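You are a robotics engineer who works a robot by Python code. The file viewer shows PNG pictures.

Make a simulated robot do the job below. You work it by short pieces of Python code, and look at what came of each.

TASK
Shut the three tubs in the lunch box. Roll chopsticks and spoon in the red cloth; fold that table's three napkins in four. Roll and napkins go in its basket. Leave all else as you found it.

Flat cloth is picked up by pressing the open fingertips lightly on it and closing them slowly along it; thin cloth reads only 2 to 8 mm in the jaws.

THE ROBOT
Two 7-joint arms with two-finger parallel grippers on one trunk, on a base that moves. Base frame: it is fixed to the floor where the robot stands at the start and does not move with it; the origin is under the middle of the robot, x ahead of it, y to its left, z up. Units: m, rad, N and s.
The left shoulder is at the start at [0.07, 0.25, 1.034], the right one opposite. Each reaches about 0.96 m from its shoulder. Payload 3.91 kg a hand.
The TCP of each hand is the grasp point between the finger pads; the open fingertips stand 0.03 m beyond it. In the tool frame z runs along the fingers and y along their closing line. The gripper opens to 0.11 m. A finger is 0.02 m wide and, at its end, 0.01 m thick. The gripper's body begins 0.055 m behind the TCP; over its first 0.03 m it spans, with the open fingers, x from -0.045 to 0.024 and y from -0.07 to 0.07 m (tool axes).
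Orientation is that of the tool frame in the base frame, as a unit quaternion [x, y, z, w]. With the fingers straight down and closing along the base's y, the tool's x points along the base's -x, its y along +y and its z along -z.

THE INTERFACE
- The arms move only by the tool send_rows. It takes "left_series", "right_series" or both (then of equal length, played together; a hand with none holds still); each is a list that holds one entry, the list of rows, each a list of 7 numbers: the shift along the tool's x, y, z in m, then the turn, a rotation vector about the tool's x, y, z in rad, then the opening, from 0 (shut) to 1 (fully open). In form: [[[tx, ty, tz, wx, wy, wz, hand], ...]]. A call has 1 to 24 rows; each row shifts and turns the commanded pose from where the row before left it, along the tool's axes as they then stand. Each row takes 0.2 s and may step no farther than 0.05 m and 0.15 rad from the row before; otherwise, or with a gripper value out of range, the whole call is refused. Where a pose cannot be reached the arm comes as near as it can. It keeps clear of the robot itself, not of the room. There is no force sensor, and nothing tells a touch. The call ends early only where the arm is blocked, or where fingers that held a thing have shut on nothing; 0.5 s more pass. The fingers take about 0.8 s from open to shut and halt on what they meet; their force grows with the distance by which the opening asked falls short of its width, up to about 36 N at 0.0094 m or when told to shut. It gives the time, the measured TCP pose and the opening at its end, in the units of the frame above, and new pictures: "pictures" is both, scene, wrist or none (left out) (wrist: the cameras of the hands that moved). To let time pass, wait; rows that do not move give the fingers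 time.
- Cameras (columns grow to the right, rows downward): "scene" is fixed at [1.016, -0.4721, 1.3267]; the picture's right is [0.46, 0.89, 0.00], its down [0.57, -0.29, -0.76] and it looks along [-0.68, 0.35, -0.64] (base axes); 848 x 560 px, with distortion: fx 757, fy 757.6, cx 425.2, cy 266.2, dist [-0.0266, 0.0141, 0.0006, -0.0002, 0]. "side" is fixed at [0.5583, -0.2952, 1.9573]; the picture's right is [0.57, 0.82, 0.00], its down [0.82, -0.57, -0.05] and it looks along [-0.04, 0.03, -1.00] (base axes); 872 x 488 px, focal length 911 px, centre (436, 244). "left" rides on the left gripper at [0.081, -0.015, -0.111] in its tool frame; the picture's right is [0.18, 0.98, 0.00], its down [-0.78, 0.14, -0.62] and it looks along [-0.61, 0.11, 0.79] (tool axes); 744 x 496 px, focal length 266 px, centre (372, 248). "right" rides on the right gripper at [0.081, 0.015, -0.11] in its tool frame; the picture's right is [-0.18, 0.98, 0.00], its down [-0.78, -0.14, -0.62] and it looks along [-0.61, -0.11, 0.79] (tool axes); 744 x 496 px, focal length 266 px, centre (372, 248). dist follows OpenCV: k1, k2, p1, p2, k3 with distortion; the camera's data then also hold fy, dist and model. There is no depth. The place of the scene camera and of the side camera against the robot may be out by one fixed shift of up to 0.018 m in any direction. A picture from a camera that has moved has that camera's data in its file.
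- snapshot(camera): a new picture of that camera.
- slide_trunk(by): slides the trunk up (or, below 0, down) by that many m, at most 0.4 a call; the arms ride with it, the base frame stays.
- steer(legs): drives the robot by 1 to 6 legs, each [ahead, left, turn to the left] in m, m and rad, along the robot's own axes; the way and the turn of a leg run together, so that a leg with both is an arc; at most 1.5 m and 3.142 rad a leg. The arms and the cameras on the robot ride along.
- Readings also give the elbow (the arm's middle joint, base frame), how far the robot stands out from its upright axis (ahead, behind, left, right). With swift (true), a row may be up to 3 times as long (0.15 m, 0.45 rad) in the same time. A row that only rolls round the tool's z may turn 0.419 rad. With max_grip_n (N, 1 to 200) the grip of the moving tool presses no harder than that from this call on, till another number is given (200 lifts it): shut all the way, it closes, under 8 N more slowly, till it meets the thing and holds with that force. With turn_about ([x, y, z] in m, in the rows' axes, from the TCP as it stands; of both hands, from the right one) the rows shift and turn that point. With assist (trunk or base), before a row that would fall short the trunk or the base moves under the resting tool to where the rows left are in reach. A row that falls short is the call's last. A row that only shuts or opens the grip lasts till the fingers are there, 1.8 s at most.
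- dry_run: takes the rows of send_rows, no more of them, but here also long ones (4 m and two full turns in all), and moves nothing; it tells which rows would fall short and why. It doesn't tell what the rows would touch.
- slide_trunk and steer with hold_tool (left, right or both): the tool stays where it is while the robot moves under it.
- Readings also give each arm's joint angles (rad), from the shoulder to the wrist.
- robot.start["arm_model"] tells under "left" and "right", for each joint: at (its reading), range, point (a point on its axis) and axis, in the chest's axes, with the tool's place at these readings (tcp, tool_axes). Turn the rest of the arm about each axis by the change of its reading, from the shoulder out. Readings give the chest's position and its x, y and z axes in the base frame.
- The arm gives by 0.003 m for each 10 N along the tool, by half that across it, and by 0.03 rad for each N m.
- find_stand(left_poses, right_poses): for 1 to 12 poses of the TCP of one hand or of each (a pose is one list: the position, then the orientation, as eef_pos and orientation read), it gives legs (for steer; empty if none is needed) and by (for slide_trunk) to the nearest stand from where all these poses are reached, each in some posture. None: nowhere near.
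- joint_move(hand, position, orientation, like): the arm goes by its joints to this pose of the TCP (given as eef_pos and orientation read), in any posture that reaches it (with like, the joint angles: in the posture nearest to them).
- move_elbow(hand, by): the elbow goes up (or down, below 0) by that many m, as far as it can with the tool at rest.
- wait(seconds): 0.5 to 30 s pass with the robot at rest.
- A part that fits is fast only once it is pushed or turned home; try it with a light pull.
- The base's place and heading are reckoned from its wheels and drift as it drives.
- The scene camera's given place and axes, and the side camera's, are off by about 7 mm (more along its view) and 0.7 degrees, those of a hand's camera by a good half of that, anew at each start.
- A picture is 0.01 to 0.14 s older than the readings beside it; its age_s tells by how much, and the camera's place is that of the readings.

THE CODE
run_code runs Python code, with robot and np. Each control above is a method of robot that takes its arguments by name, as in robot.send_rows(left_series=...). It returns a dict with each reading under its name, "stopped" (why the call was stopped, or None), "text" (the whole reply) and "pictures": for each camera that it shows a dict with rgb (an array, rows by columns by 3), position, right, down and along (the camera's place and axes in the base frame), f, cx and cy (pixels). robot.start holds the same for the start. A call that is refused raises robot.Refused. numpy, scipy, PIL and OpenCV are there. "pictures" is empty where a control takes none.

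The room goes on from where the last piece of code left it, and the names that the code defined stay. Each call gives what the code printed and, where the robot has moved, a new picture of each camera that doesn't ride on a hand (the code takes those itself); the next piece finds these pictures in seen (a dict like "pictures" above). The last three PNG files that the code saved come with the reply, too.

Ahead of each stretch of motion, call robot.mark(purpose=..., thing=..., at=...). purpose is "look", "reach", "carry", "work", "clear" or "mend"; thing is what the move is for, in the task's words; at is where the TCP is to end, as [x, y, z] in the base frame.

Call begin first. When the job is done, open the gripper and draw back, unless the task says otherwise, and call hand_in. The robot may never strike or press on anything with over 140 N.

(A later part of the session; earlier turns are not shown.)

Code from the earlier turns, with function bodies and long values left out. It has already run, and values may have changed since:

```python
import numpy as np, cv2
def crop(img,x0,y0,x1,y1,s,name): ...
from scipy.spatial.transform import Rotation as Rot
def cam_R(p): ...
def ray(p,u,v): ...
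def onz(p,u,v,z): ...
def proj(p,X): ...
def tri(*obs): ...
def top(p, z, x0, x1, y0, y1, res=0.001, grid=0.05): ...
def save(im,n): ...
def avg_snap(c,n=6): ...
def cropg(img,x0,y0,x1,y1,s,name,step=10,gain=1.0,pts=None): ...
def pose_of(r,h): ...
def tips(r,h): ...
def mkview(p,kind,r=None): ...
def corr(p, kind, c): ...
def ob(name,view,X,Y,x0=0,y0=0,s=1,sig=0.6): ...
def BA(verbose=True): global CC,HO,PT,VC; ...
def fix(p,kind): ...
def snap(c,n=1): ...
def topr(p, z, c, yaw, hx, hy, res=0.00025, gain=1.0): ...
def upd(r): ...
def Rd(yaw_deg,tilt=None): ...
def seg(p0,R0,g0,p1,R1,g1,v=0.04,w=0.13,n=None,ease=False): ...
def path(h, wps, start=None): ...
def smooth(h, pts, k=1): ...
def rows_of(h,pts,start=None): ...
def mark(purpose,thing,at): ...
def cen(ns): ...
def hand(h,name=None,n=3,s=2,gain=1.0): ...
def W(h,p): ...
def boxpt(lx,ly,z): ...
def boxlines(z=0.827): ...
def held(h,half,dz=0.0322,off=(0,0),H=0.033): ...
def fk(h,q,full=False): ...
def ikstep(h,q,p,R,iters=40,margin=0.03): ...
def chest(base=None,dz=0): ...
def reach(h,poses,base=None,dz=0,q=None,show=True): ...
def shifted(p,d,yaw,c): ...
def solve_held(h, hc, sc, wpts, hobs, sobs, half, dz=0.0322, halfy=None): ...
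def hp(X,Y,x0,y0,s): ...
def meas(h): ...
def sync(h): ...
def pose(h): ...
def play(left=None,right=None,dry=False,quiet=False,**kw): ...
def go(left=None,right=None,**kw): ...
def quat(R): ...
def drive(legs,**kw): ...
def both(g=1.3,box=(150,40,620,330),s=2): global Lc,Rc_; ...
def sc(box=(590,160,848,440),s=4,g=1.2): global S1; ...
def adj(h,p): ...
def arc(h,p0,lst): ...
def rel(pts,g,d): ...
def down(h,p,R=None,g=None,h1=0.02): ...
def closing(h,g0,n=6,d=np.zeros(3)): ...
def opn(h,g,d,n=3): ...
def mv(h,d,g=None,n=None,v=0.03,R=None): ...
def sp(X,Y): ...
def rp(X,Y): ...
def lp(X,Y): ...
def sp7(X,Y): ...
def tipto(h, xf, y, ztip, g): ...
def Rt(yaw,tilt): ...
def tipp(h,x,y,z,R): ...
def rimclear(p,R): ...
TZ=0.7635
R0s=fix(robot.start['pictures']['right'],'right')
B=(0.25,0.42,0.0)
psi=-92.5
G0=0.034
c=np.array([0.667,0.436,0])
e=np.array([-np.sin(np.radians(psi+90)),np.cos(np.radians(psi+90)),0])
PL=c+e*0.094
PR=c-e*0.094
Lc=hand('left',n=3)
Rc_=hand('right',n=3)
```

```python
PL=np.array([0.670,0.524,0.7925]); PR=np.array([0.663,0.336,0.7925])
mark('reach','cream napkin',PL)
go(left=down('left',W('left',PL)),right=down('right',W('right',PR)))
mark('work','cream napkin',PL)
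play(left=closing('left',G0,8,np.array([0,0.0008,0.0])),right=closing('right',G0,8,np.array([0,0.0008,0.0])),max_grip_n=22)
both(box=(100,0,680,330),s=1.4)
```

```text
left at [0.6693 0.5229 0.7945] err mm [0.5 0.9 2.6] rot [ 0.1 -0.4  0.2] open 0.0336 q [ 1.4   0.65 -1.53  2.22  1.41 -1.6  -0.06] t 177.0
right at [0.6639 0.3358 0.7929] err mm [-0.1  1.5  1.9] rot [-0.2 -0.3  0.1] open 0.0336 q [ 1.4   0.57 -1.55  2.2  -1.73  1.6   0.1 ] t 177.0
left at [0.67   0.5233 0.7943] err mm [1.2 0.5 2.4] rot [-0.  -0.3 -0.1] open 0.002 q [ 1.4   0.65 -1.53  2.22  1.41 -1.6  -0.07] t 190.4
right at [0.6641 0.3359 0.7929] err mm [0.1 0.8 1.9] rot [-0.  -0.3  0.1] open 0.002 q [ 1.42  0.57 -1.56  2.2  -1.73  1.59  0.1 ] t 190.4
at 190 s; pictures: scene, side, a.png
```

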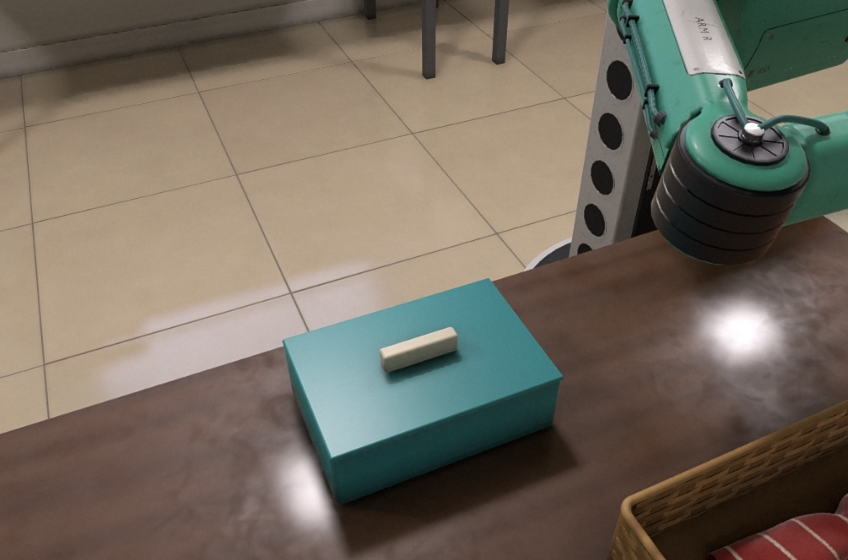

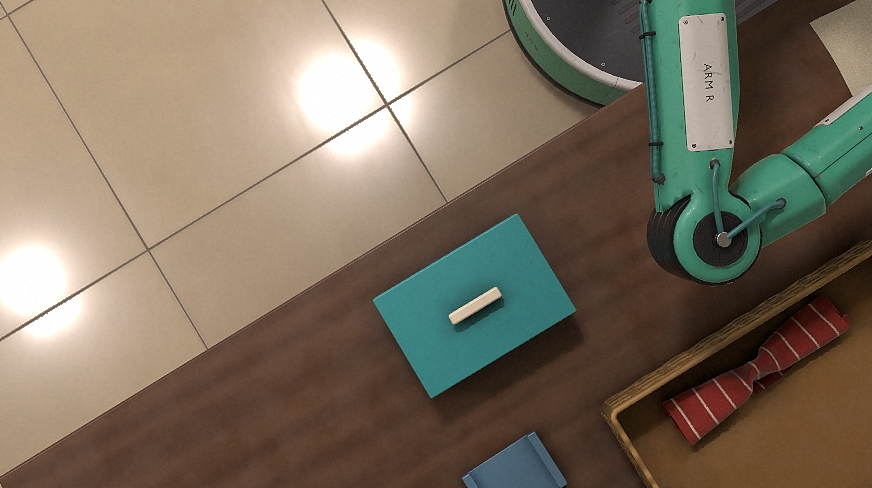

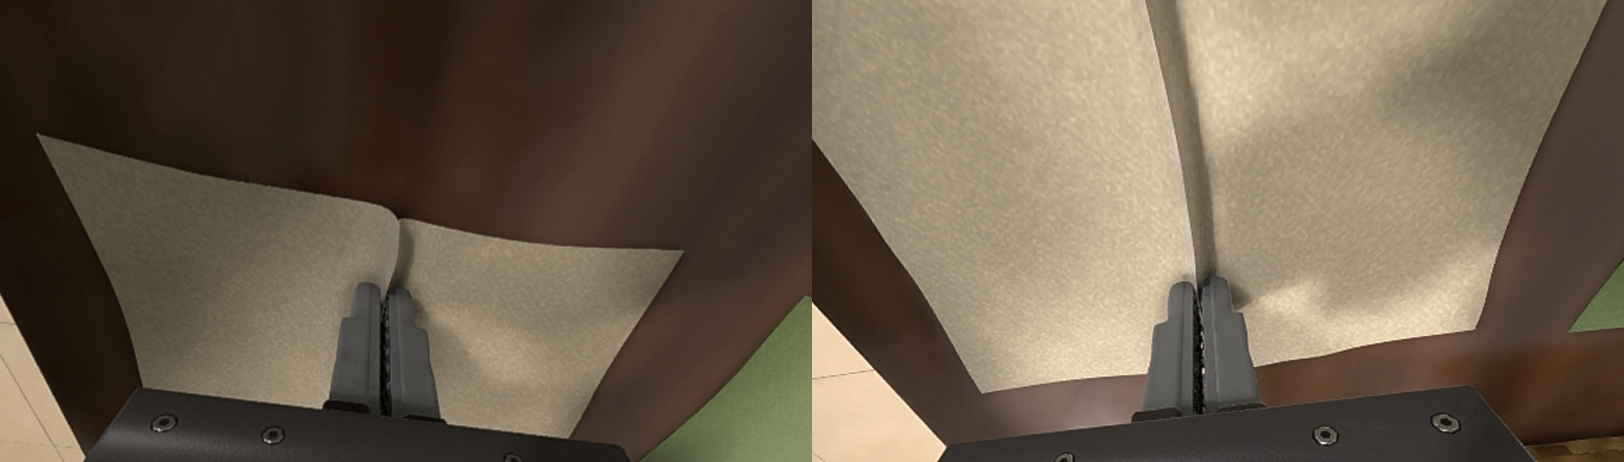

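```python
save(np.hstack([top(Lc,TZ,0.48,0.88,0.24,0.64,0.0008),top(Rc_,TZ,0.48,0.88,0.24,0.64,0.0008)]),'c.png')
P0={h:pose(h)[0].copy() for h in('left','right')}
ux=np.array([np.cos(np.radians(psi+90)),np.sin(np.radians(psi+90)),0])
def swing(h,lst,yaw=None,P=None,u=None,g=0.0):
    # lst of (along u, tip height above the pinch height, tilt deg: fingers point along +u)
    u=ux if u is None else u; p0=(P0[h] if P is None else P); R0=Rd(psi if yaw is None else yaw); tip0=p0+R0[:,2]*0.03
    ax=np.cross(u,[0,0,1.]); out=[]
    for a,b,t in lst:
        R=Rot.from_rotvec(ax*np.radians(t)).as_matrix()@R0
        out.append((tip0+u*a+np.array([0,0,b])-R[:,2]*0.03,R,g))
    return out
print(swing('left',[(0,0,30)])[0][1][:,2])
lst=[(0,0.006,0),(-0.001,0.02,0),(-0.004,0.04,0),(-0.012,0.065,0),(-0.024,0.09,0),(-0.036,0.112,0),(-0.045,0.128,0),(-0.05,0.136,0)]
mark('work','cream napkin',swing('left',lst)[-1][0])
go(left=swing('left',lst),right=swing('right',lst))
both(box=(100,0,680,330),s=1.4)
S2=snap('side',2); S1=snap('scene',2)
save(np.hstack([cropg(S2['rgb'],722,0,872,200,4,None,gain=1.2),cropg(S1['rgb'],698,120,848,320,4,None,gain=1.2)]),'b.png')
```

```text
[ 0.4995 -0.0218 -0.866 ]
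left at [0.6187 0.5259 0.9273] err mm [-0.1  1.  -0.6] rot [ 0.1 -0.2 -0.1] open 0.002 q [ 1.62  0.64 -1.34  2.33  1.78 -1.74  0.09] t 192.6
right at [0.6145 0.3386 0.9268] err mm [ 0.5  1.3 -0.2] rot [-0.3  0.   0.1] open 0.002 q [ 1.62  0.53 -1.34  2.3  -1.37  1.73  0.27] t 192.6
at 194 s; pictures: scene, side, c.png, a.png, b.png
```

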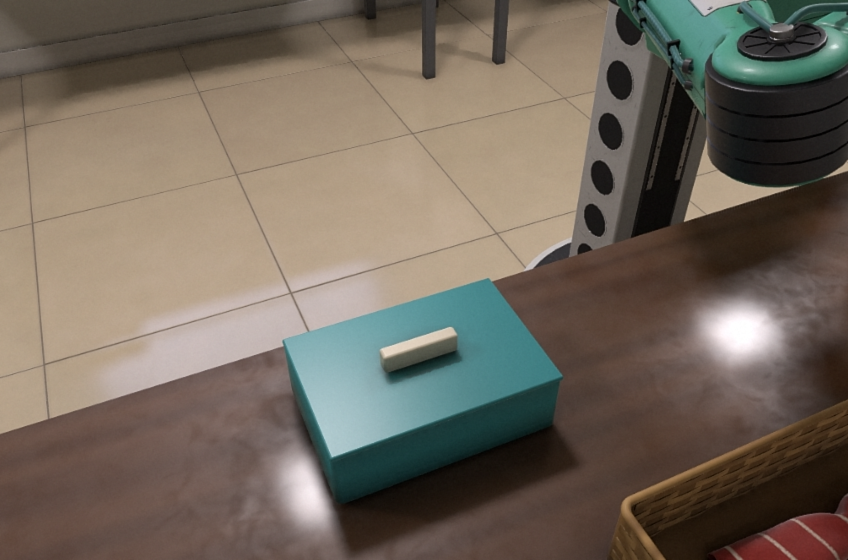

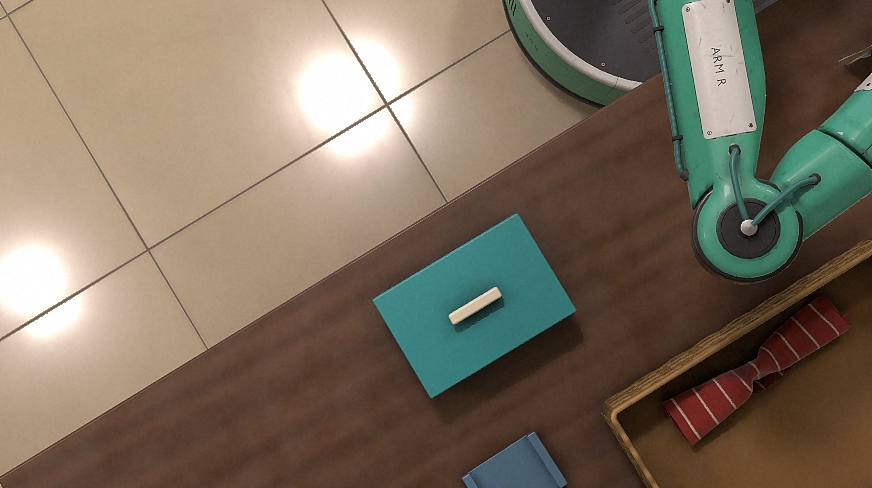

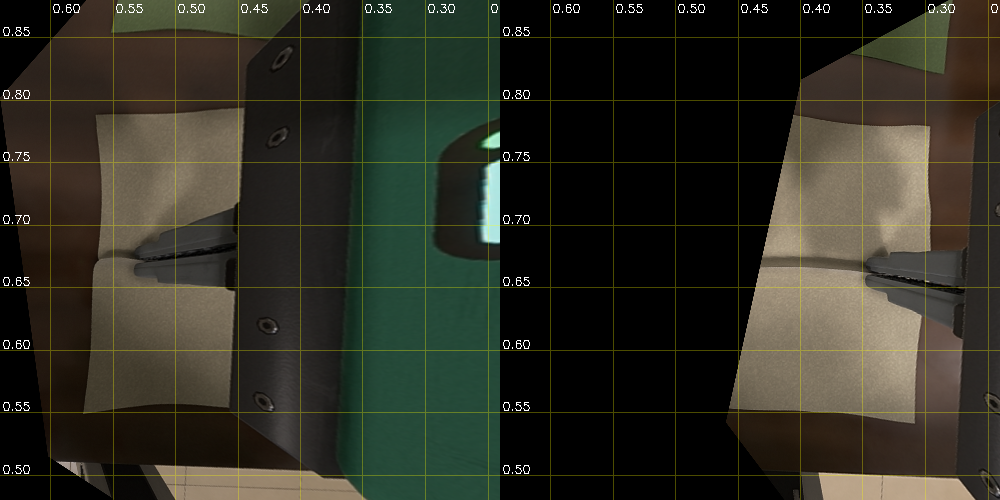

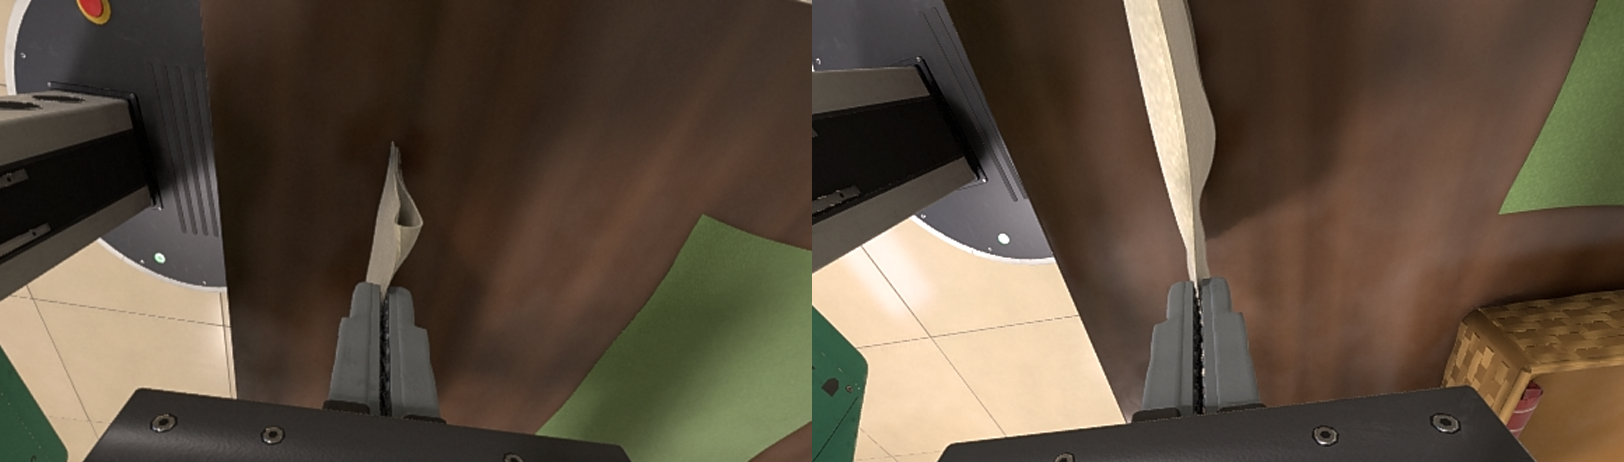

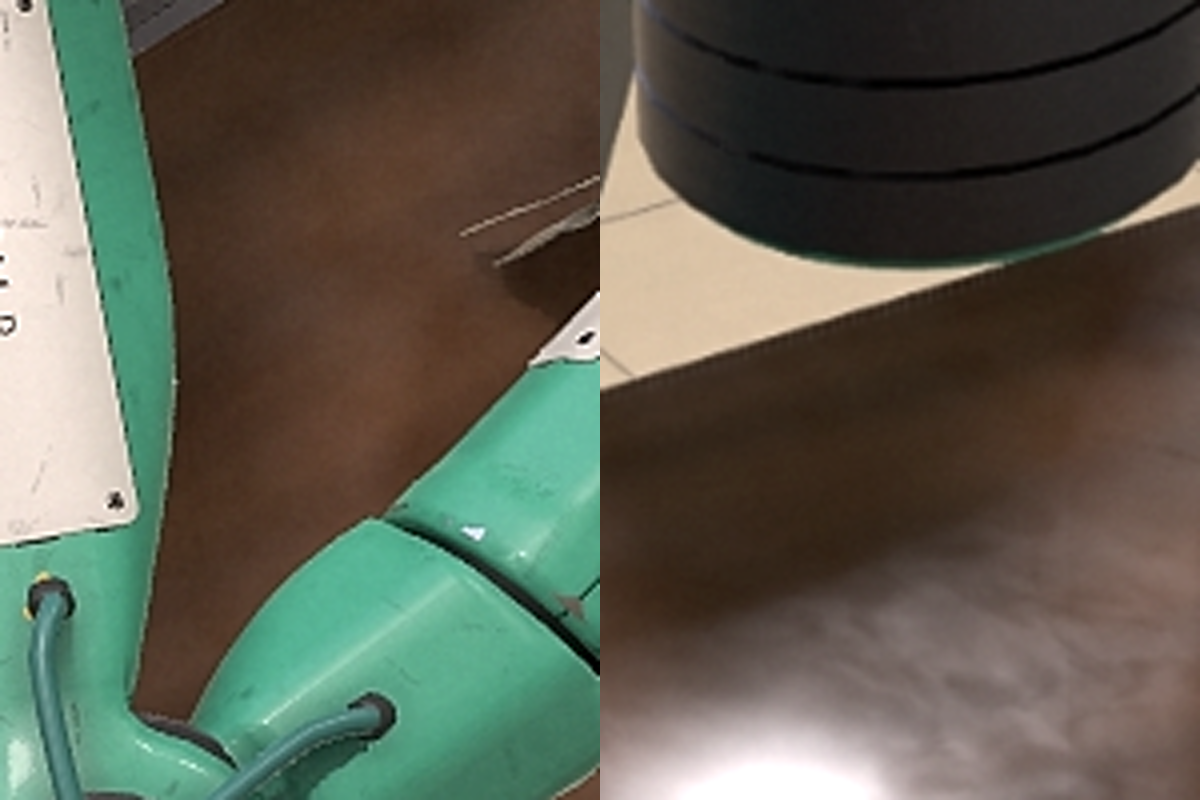

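```python
lst=[(-0.044,0.129,0),(-0.032,0.120,-2),(-0.015,0.110,-6),(0.004,0.098,-11),(0.023,0.084,-17),(0.042,0.068,-23),(0.059,0.051,-28),(0.074,0.035,-32),(0.086,0.022,-35),(0.094,0.015,-36),(0.099,0.013,-36)]
mark('work','cream napkin',swing('left',lst)[-1][0])
go(left=swing('left',lst),right=swing('right',lst))
both(box=(100,0,680,330),s=1.4)
save(np.hstack([top(Lc,TZ,0.55,0.88,0.24,0.64,0.0006),top(Rc_,TZ,0.55,0.88,0.24,0.64,0.0006)]),'b.png')
```

```text
left at [0.7858 0.5187 0.7987] err mm [ 0.5  1.  -0.5] rot [-0. -0.  0.] open 0.002 q [ 1.47  0.44 -1.61  1.45  2.01 -1.82 -0.56] t 196.5
right at [0.7804 0.3315 0.7982] err mm [-0.1  1.5 -0.1] rot [-0.   0.   0.1] open 0.002 q [ 1.4   0.43 -1.52  1.47 -1.16  1.81 -0.42] t 196.5
at 196 s; pictures: scene, side, a.png, b.png
```

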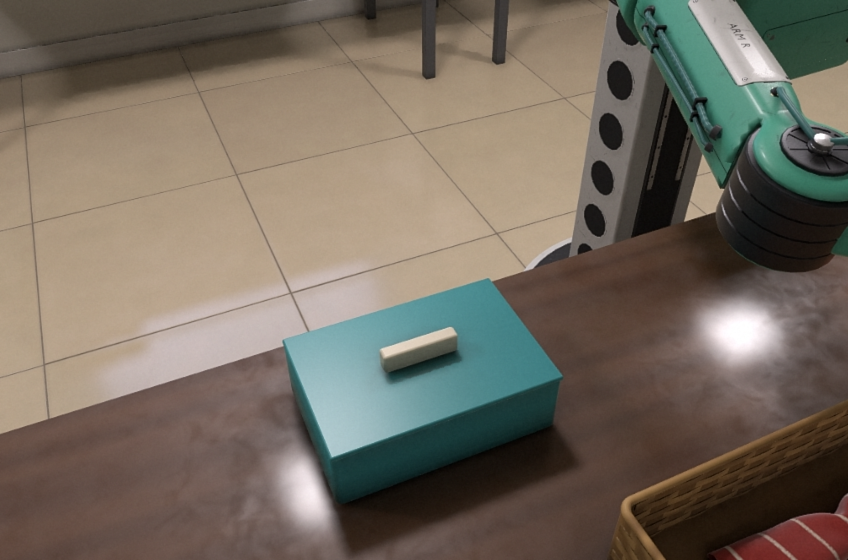

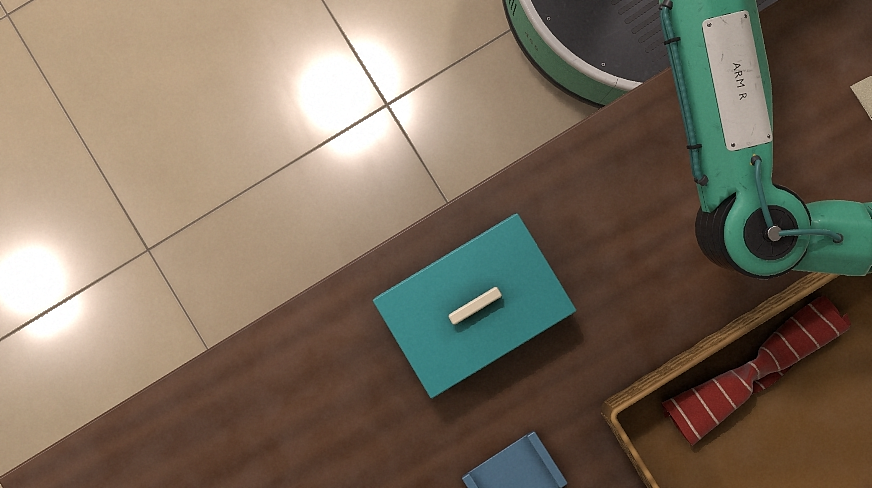

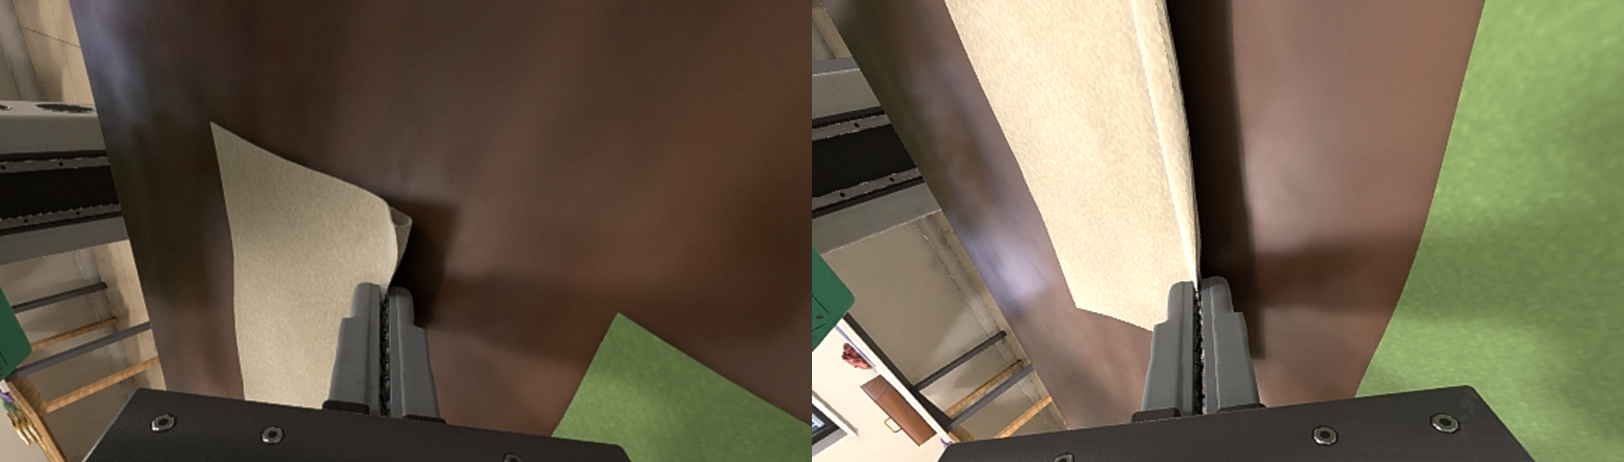

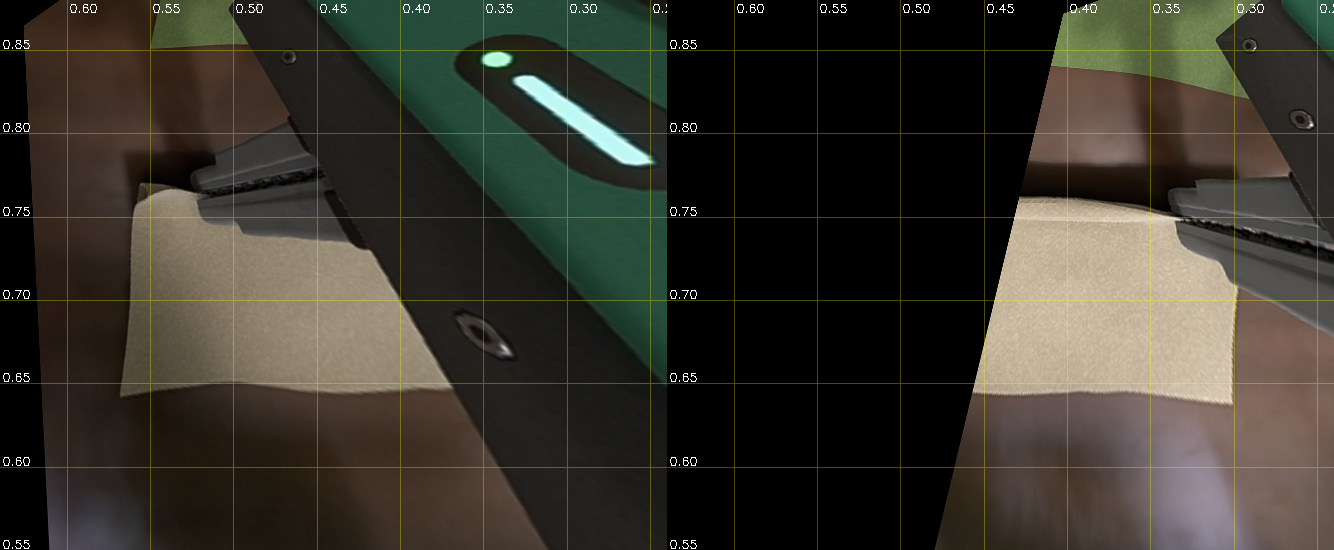

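```python
def release(h,g=0.018):
    p,R=pose(h); b=-R[:,2]; hz=np.array([b[0],b[1],0]); hz/=max(np.linalg.norm(hz),1e-6)
    return [(p+hz*0.001+[0,0,0.0015],R,g*0.6),(p+hz*0.003+[0,0,0.004],R,g),(p+hz*0.009+[0,0,0.008],R,g),(p+hz*0.020+[0,0,0.020],R,g),(p+hz*0.028+[0,0,0.042],R,g)]
a=release('left'); b=release('right')
a+=path('left',[dict(p=W('left',[0.93,0.60,0.95]),R=Rd(-97),g=G0,n=6),dict(p=W('left',[0.99,0.60,0.96]),n=3)],start=a[-1])
b+=path('right',[dict(p=W('right',[0.77,0.36,0.88]),R=Rd(-115),n=5),dict(p=W('right',[0.715,0.428,0.90]),R=Rd(-182.5),g=0.04,n=9)],start=b[-1])
mark('clear','cream napkin',b[-1][0])
go(left=smooth('left',a),right=smooth('right',b))
Lc=hand('left',n=3); Rc_=hand('right',n=3); Lg=Lc
save(np.hstack([Lc['rgb'],Rc_['rgb']]),'a.png')
save(np.hstack([top(Lc,TZ+0.002,0.58,0.88,0.24,0.64,0.0006),top(Rc_,TZ+0.002,0.58,0.88,0.24,0.64,0.0006)]),'b.png')
```

```text
left at [0.9893 0.5999 0.9592] err mm [ 0.5  1.9 -0.2] rot [-0.2  0.2  0. ] open 0.034 q [ 1.78  0.41 -1.63  1.07  1.72 -1.68 -1.04] t 201.3
right at [0.7161 0.4283 0.8972] err mm [ 0.1  2.  -1.3] rot [-0.1  0.  -0.2] open 0.0408 q [ 1.81  0.32 -1.68  1.91 -1.37  1.47  1.63] t 201.3
at 201 s; pictures: scene, side, a.png, b.png
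```

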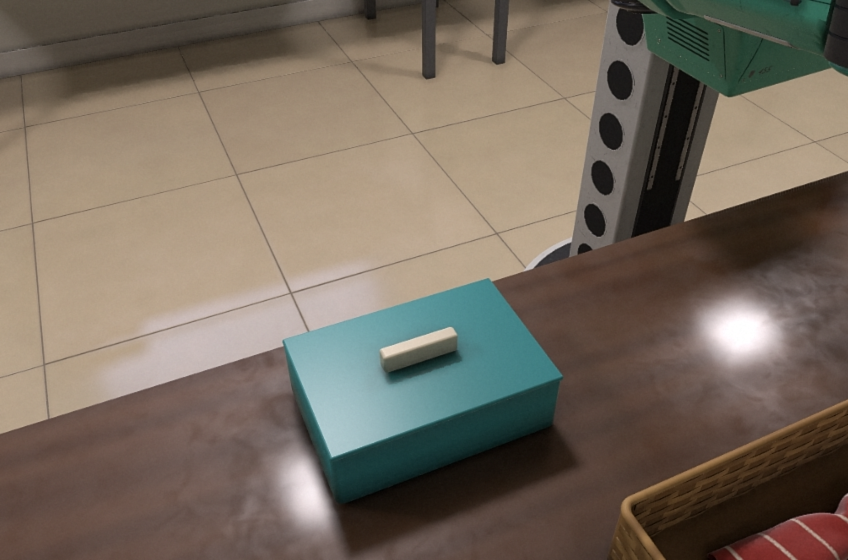

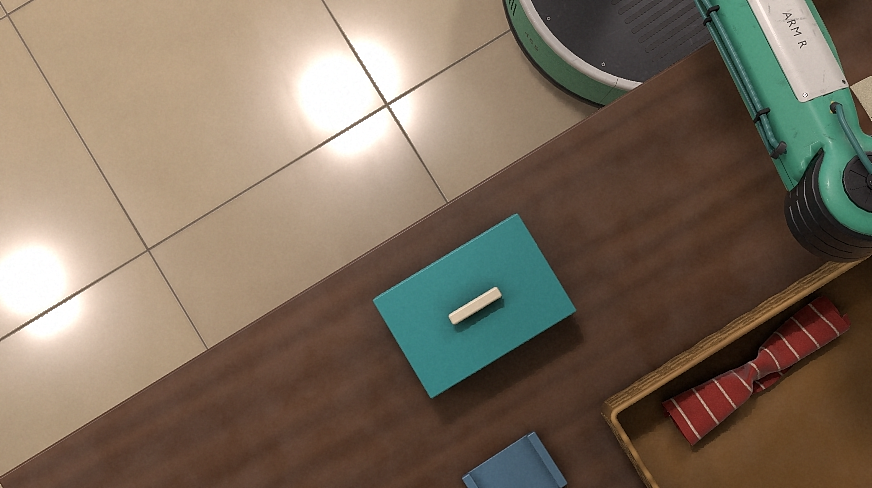

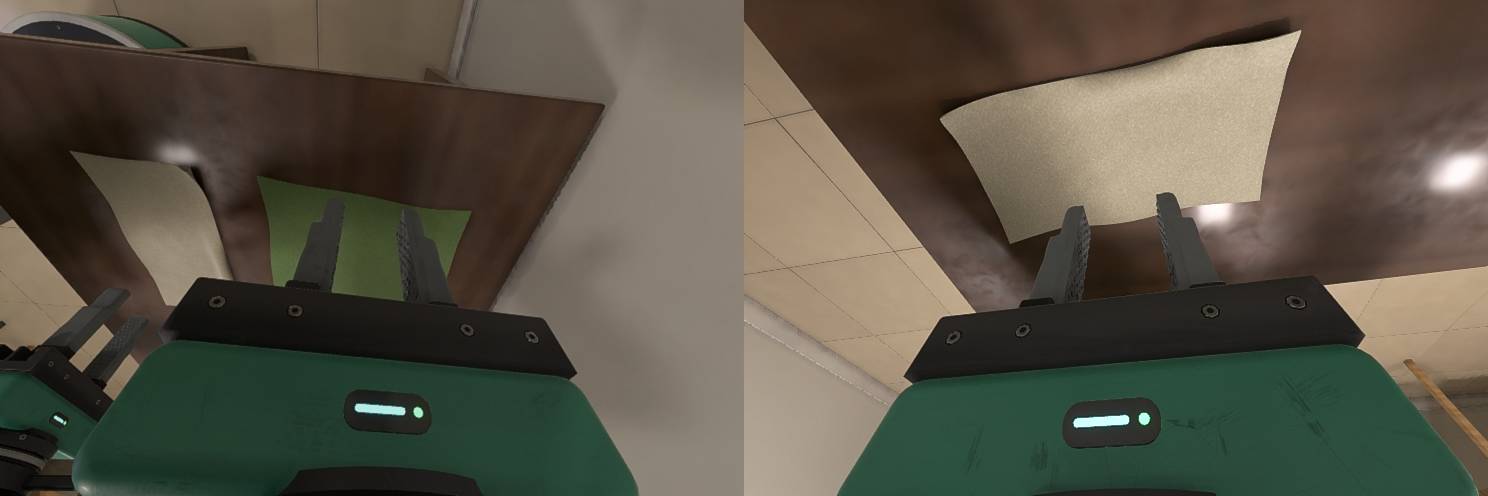

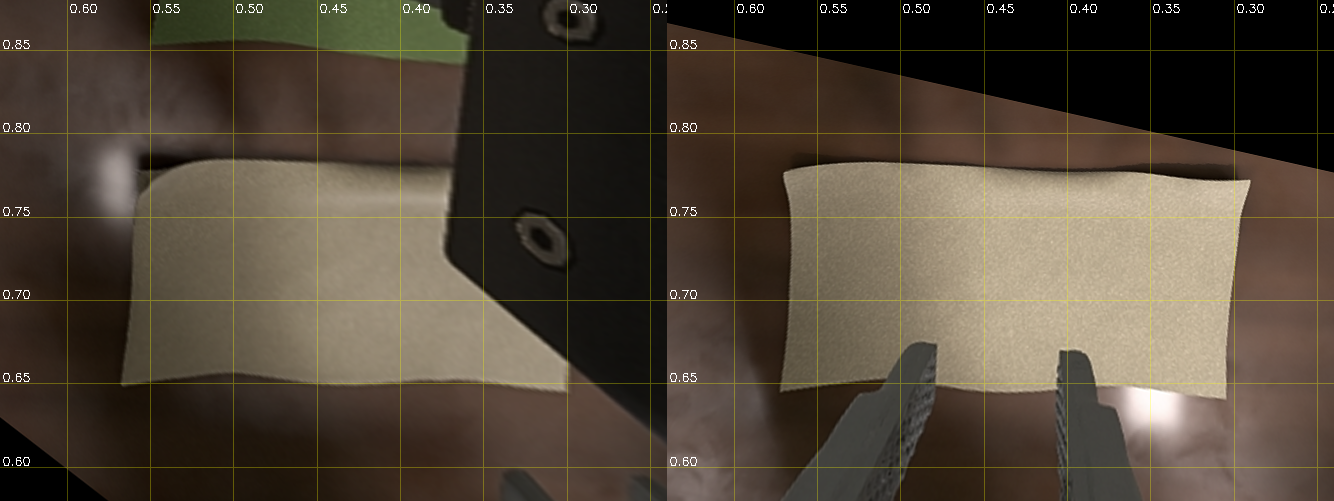

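```python
PR=np.array([0.713,0.4345,0.7933])
mark('reach','cream napkin',PR)
go(right=down('right',W('right',PR),R=Rd(-181.5)))
mark('work','cream napkin',PR)
play(right=closing('right',0.04,8,np.array([0.005,0,0.0])))
both(box=(0,0,744,330),s=1.1)
save(np.hstack([top(Lc,TZ+0.002,0.58,0.88,0.24,0.64,0.0006),top(Rc_,TZ+0.002,0.58,0.88,0.24,0.64,0.0006)]),'b.png')
```

```text
right at [0.7143 0.4351 0.7939] err mm [0.3 2.3 2.1] rot [0.2 0.1 0.1] open 0.0408 q [ 1.66  0.28 -1.79  1.91 -1.55  1.35  1.64] t 203.4
right at [0.7183 0.4345 0.7938] err mm [-0.7  1.7  2. ] rot [0.  0.  0.2] open 0.002 q [ 1.66  0.28 -1.79  1.9  -1.55  1.36  1.63] t 205.5
at 206 s; pictures: scene, side, a.png, b.png
```

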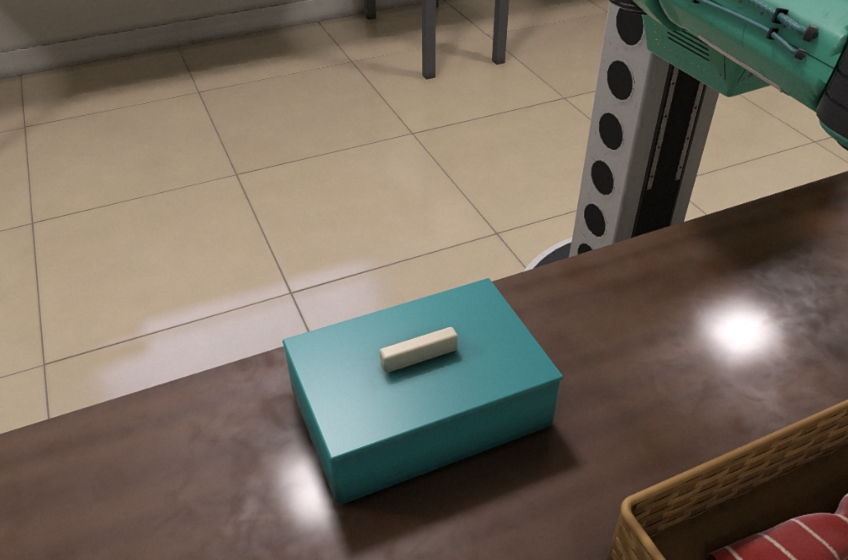

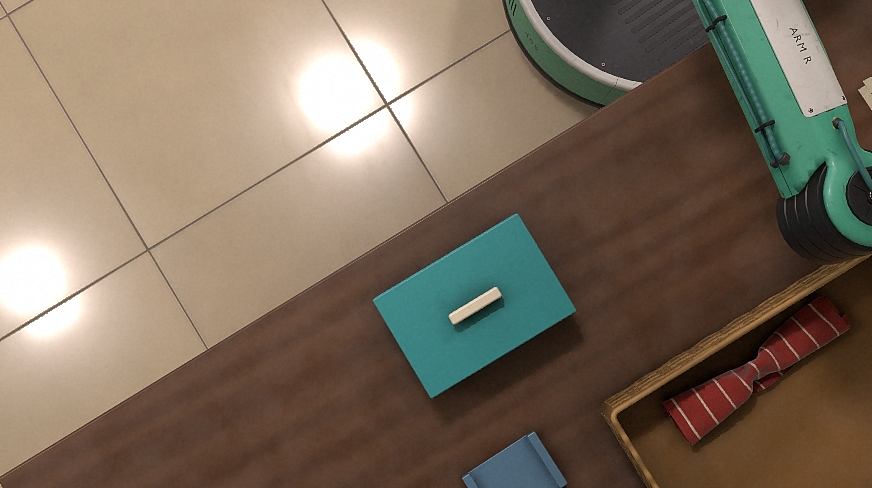

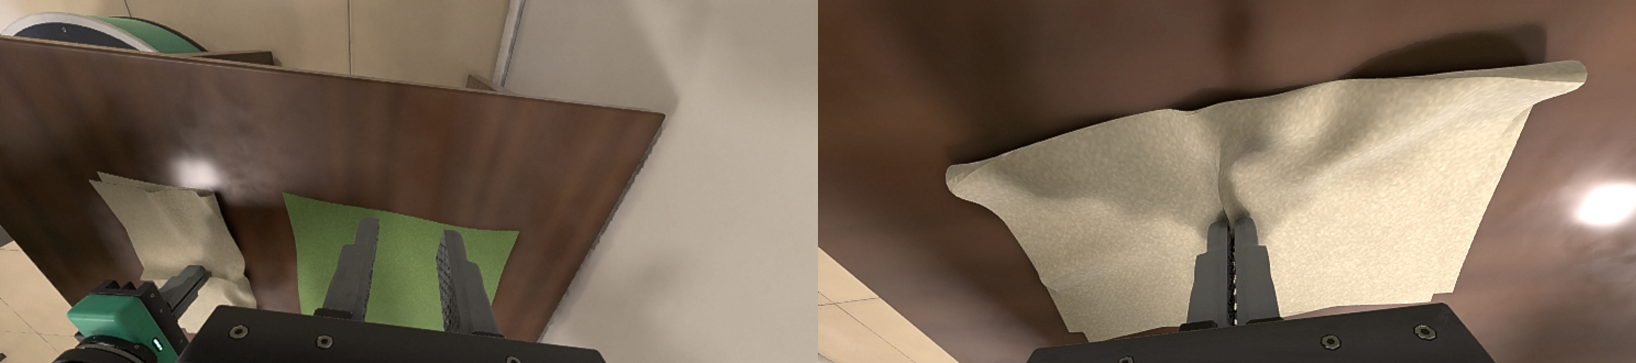

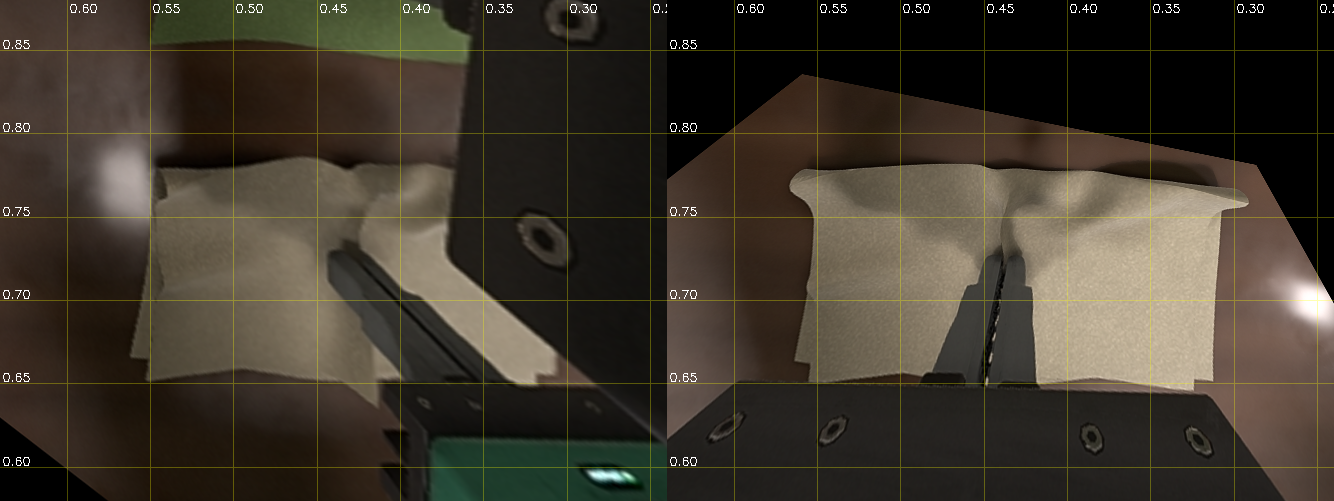

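```python
p,R=pose('right')
mark('mend','cream napkin',p)
play(right=[(p+np.array([-0.0007*(i+1),0,0]),R,0.008*(i+1)) for i in range(6)])
Rc_=hand('right',n=2); A=top(Rc_,TZ+0.002,0.60,0.83,0.26,0.62,0.0006)
p,R=pose('right')
play(right=[(p+[0,0,-0.0015],R,0.048),(p+[0,0,-0.003],R,0.048)])
play(right=closing('right',0.048,9,np.array([0.005,0,0.0])))
both(box=(0,0,744,330),s=1.1)
save(np.hstack([A,top(Rc_,TZ+0.002,0.60,0.83,0.26,0.62,0.0006)]),'b.png')
```

```text
right at [0.7154 0.4344 0.7939] err mm [0.6 1.6 2.1] rot [-0.1 -0.2  0. ] open 0.0476 q [ 1.66  0.28 -1.79  1.9  -1.56  1.36  1.65] t 208.1
right at [0.7155 0.4343 0.7937] err mm [0.7 1.5 4.9] rot [-0.  -0.3  0. ] open 0.0476 q [ 1.66  0.28 -1.79  1.91 -1.56  1.36  1.65] t 208.7
right at [0.7194 0.4345 0.7938] err mm [-0.4  1.7  5. ] rot [ 0.2  0.1 -0.2] open 0.0028 q [ 1.66  0.29 -1.79  1.89 -1.55  1.36  1.63] t 212.3
at 212 s; pictures: scene, side, a.png, b.png
```

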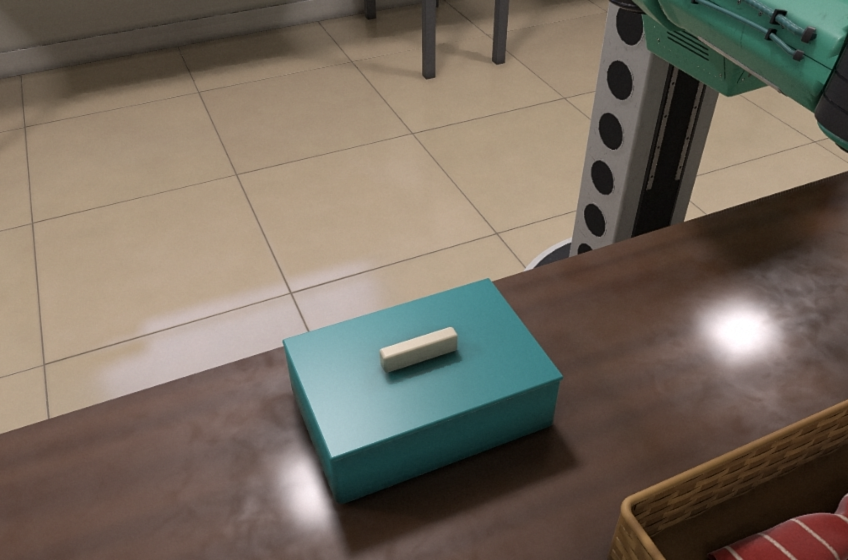

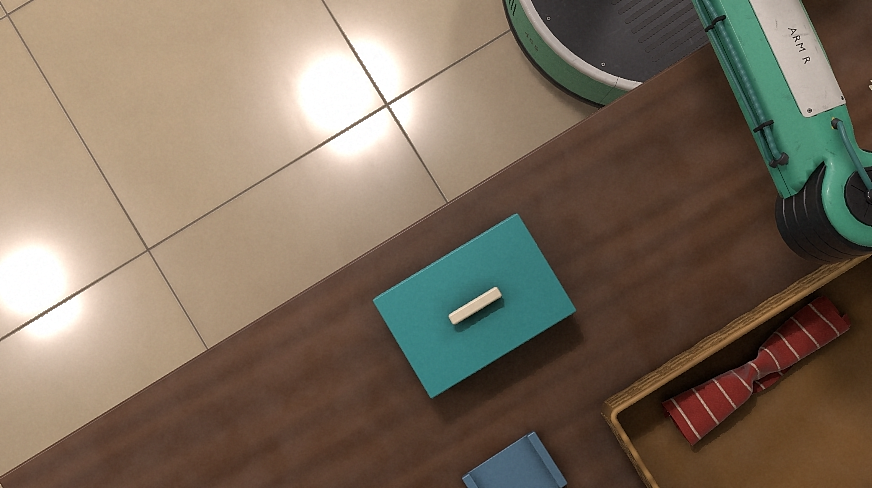

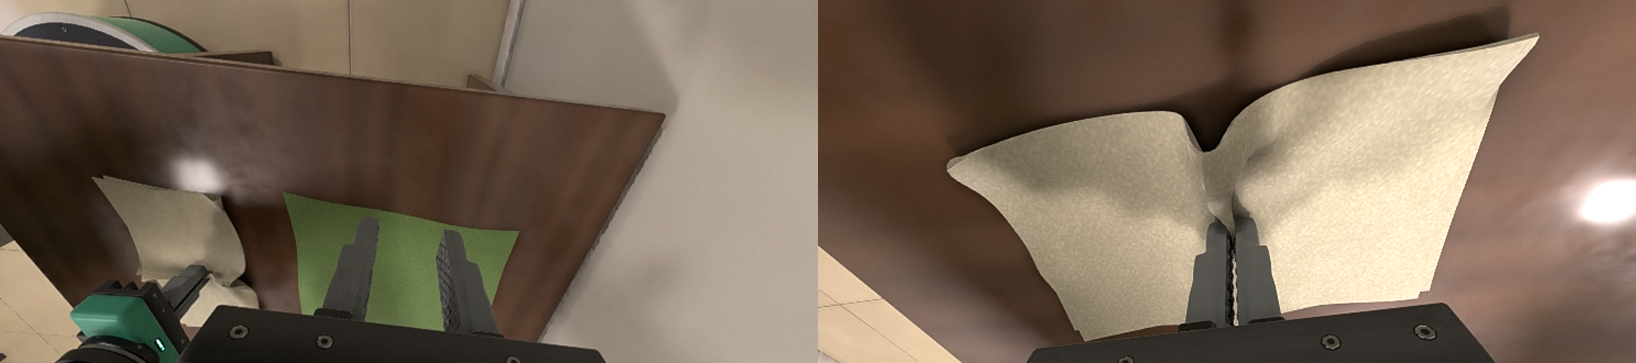

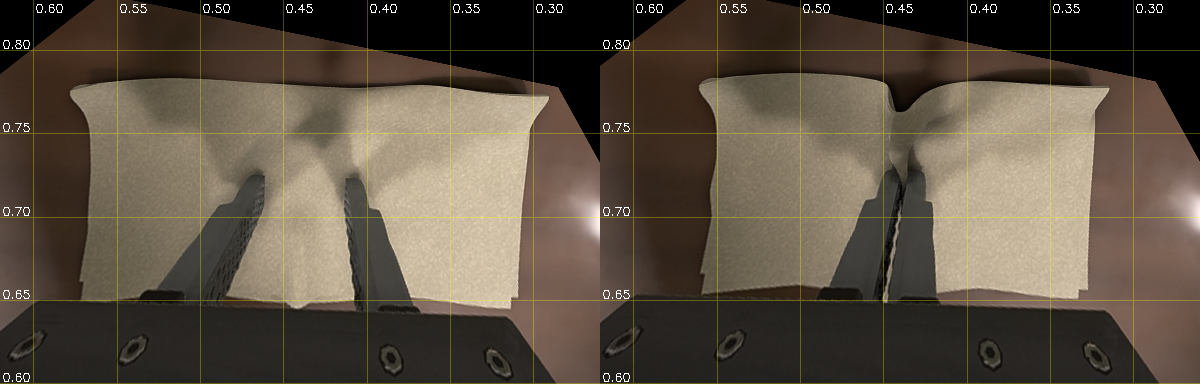

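```python
p,R=pose('right')
mark('work','cream napkin',p+[0,0,0.15])
go(right=[(p+[0,0,z],R,0.0) for z in(0.006,0.014,0.028,0.045,0.06)])
Lc=hand('left',n=3); Rc_=hand('right',n=2)
save(np.hstack([cropg(Lc['rgb'],30,130,280,350,3,None,gain=1.4),cropg(Rc_['rgb'],150,0,590,330,2,None,gain=1.1)]),'a.png')
```

```text
right at [0.7202 0.4342 0.8485] err mm [ 0.4  1.4 -0.3] rot [ 0.1  0.2 -0.2] open 0.0028 q [ 1.74  0.3  -1.73  1.9  -1.45  1.41  1.62] t 213.8
at 214 s; pictures: scene, side, a.png
```

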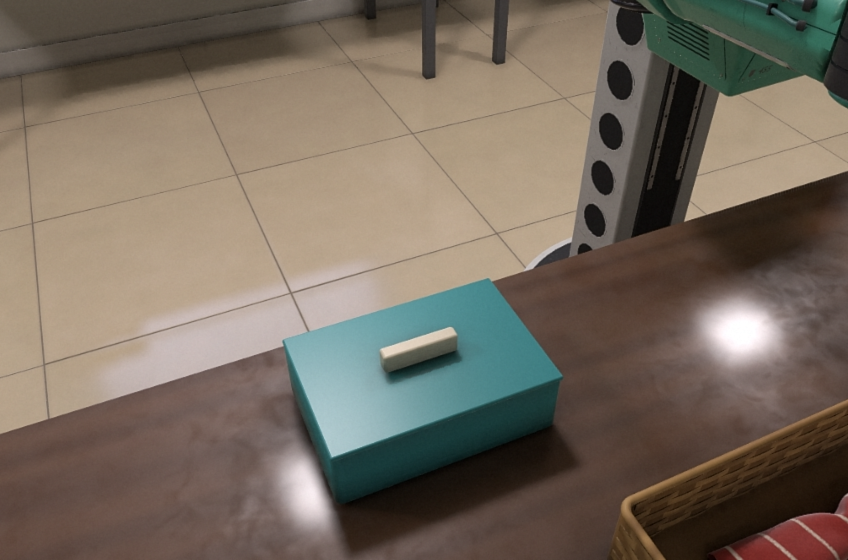

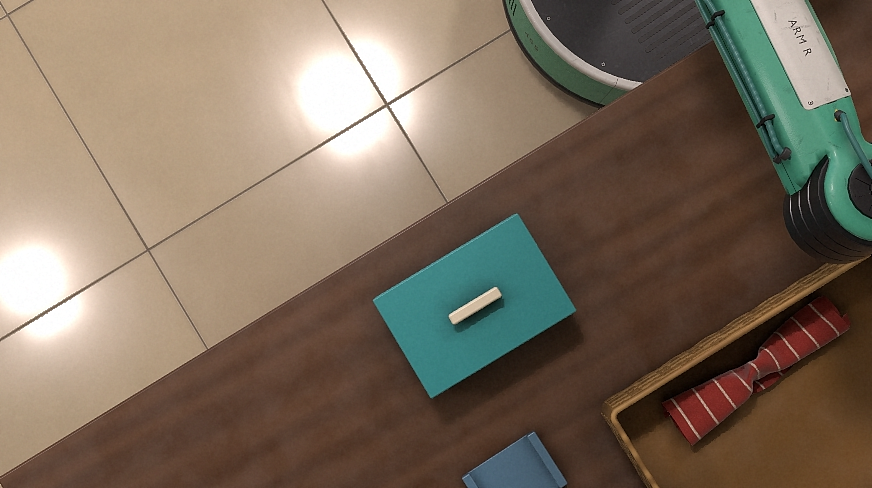

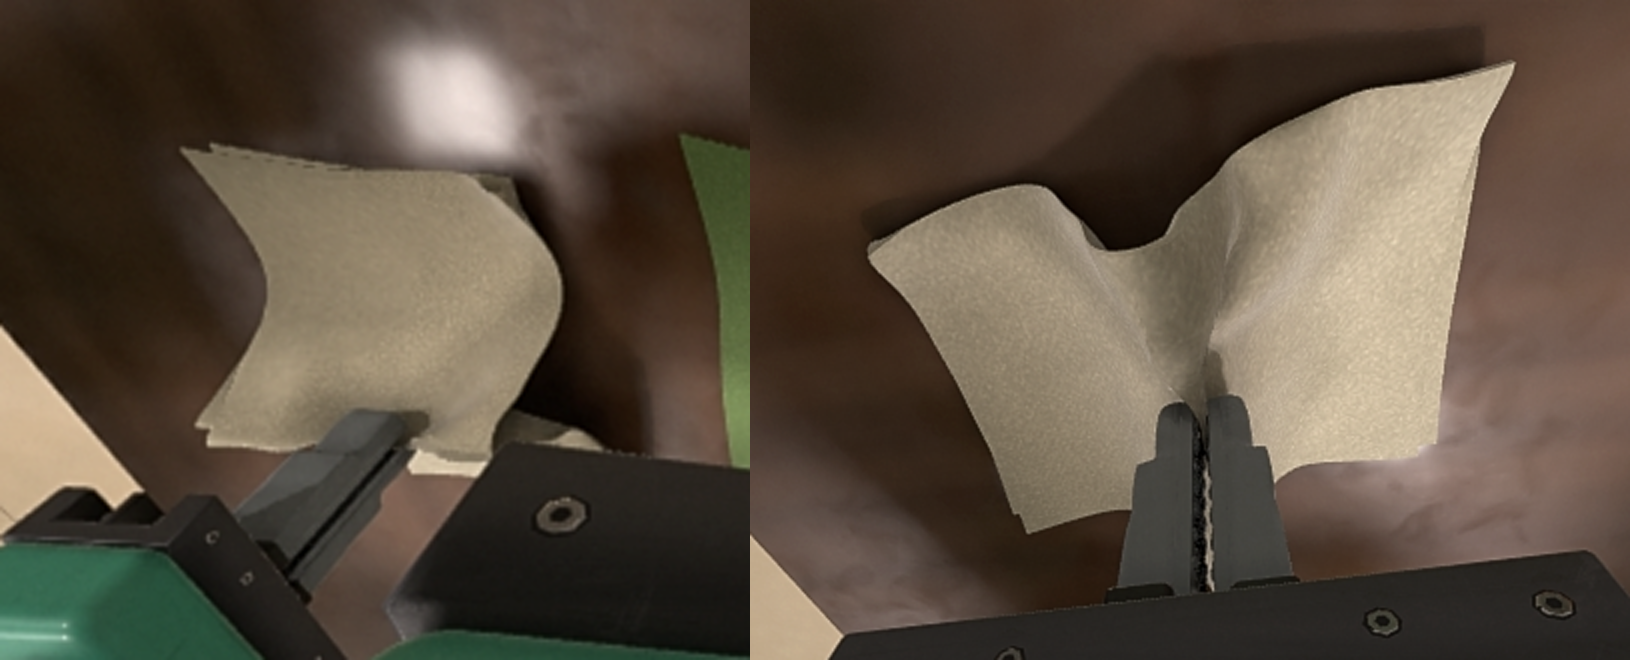

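```python
p,R=pose('right')
go(right=[(p+[0,0,z],R,0.0) for z in(0.018,0.04,0.062,0.082,0.095)])
Lc=hand('left',n=3); Rc_=hand('right',n=2)
save(np.hstack([cropg(Lc['rgb'],0,130,250,350,3,None,gain=1.4),cropg(Rc_['rgb'],230,60,510,280,3,None,gain=1.1)]),'a.png')
```

```text
right at [0.7201 0.4342 0.9433] err mm [ 0.3  1.4 -0.5] rot [ 0.1  0.2 -0.2] open 0.0028 q [ 1.86  0.31 -1.61  1.87 -1.3   1.53  1.59] t 215.4
at 216 s; pictures: scene, side, a.png
```

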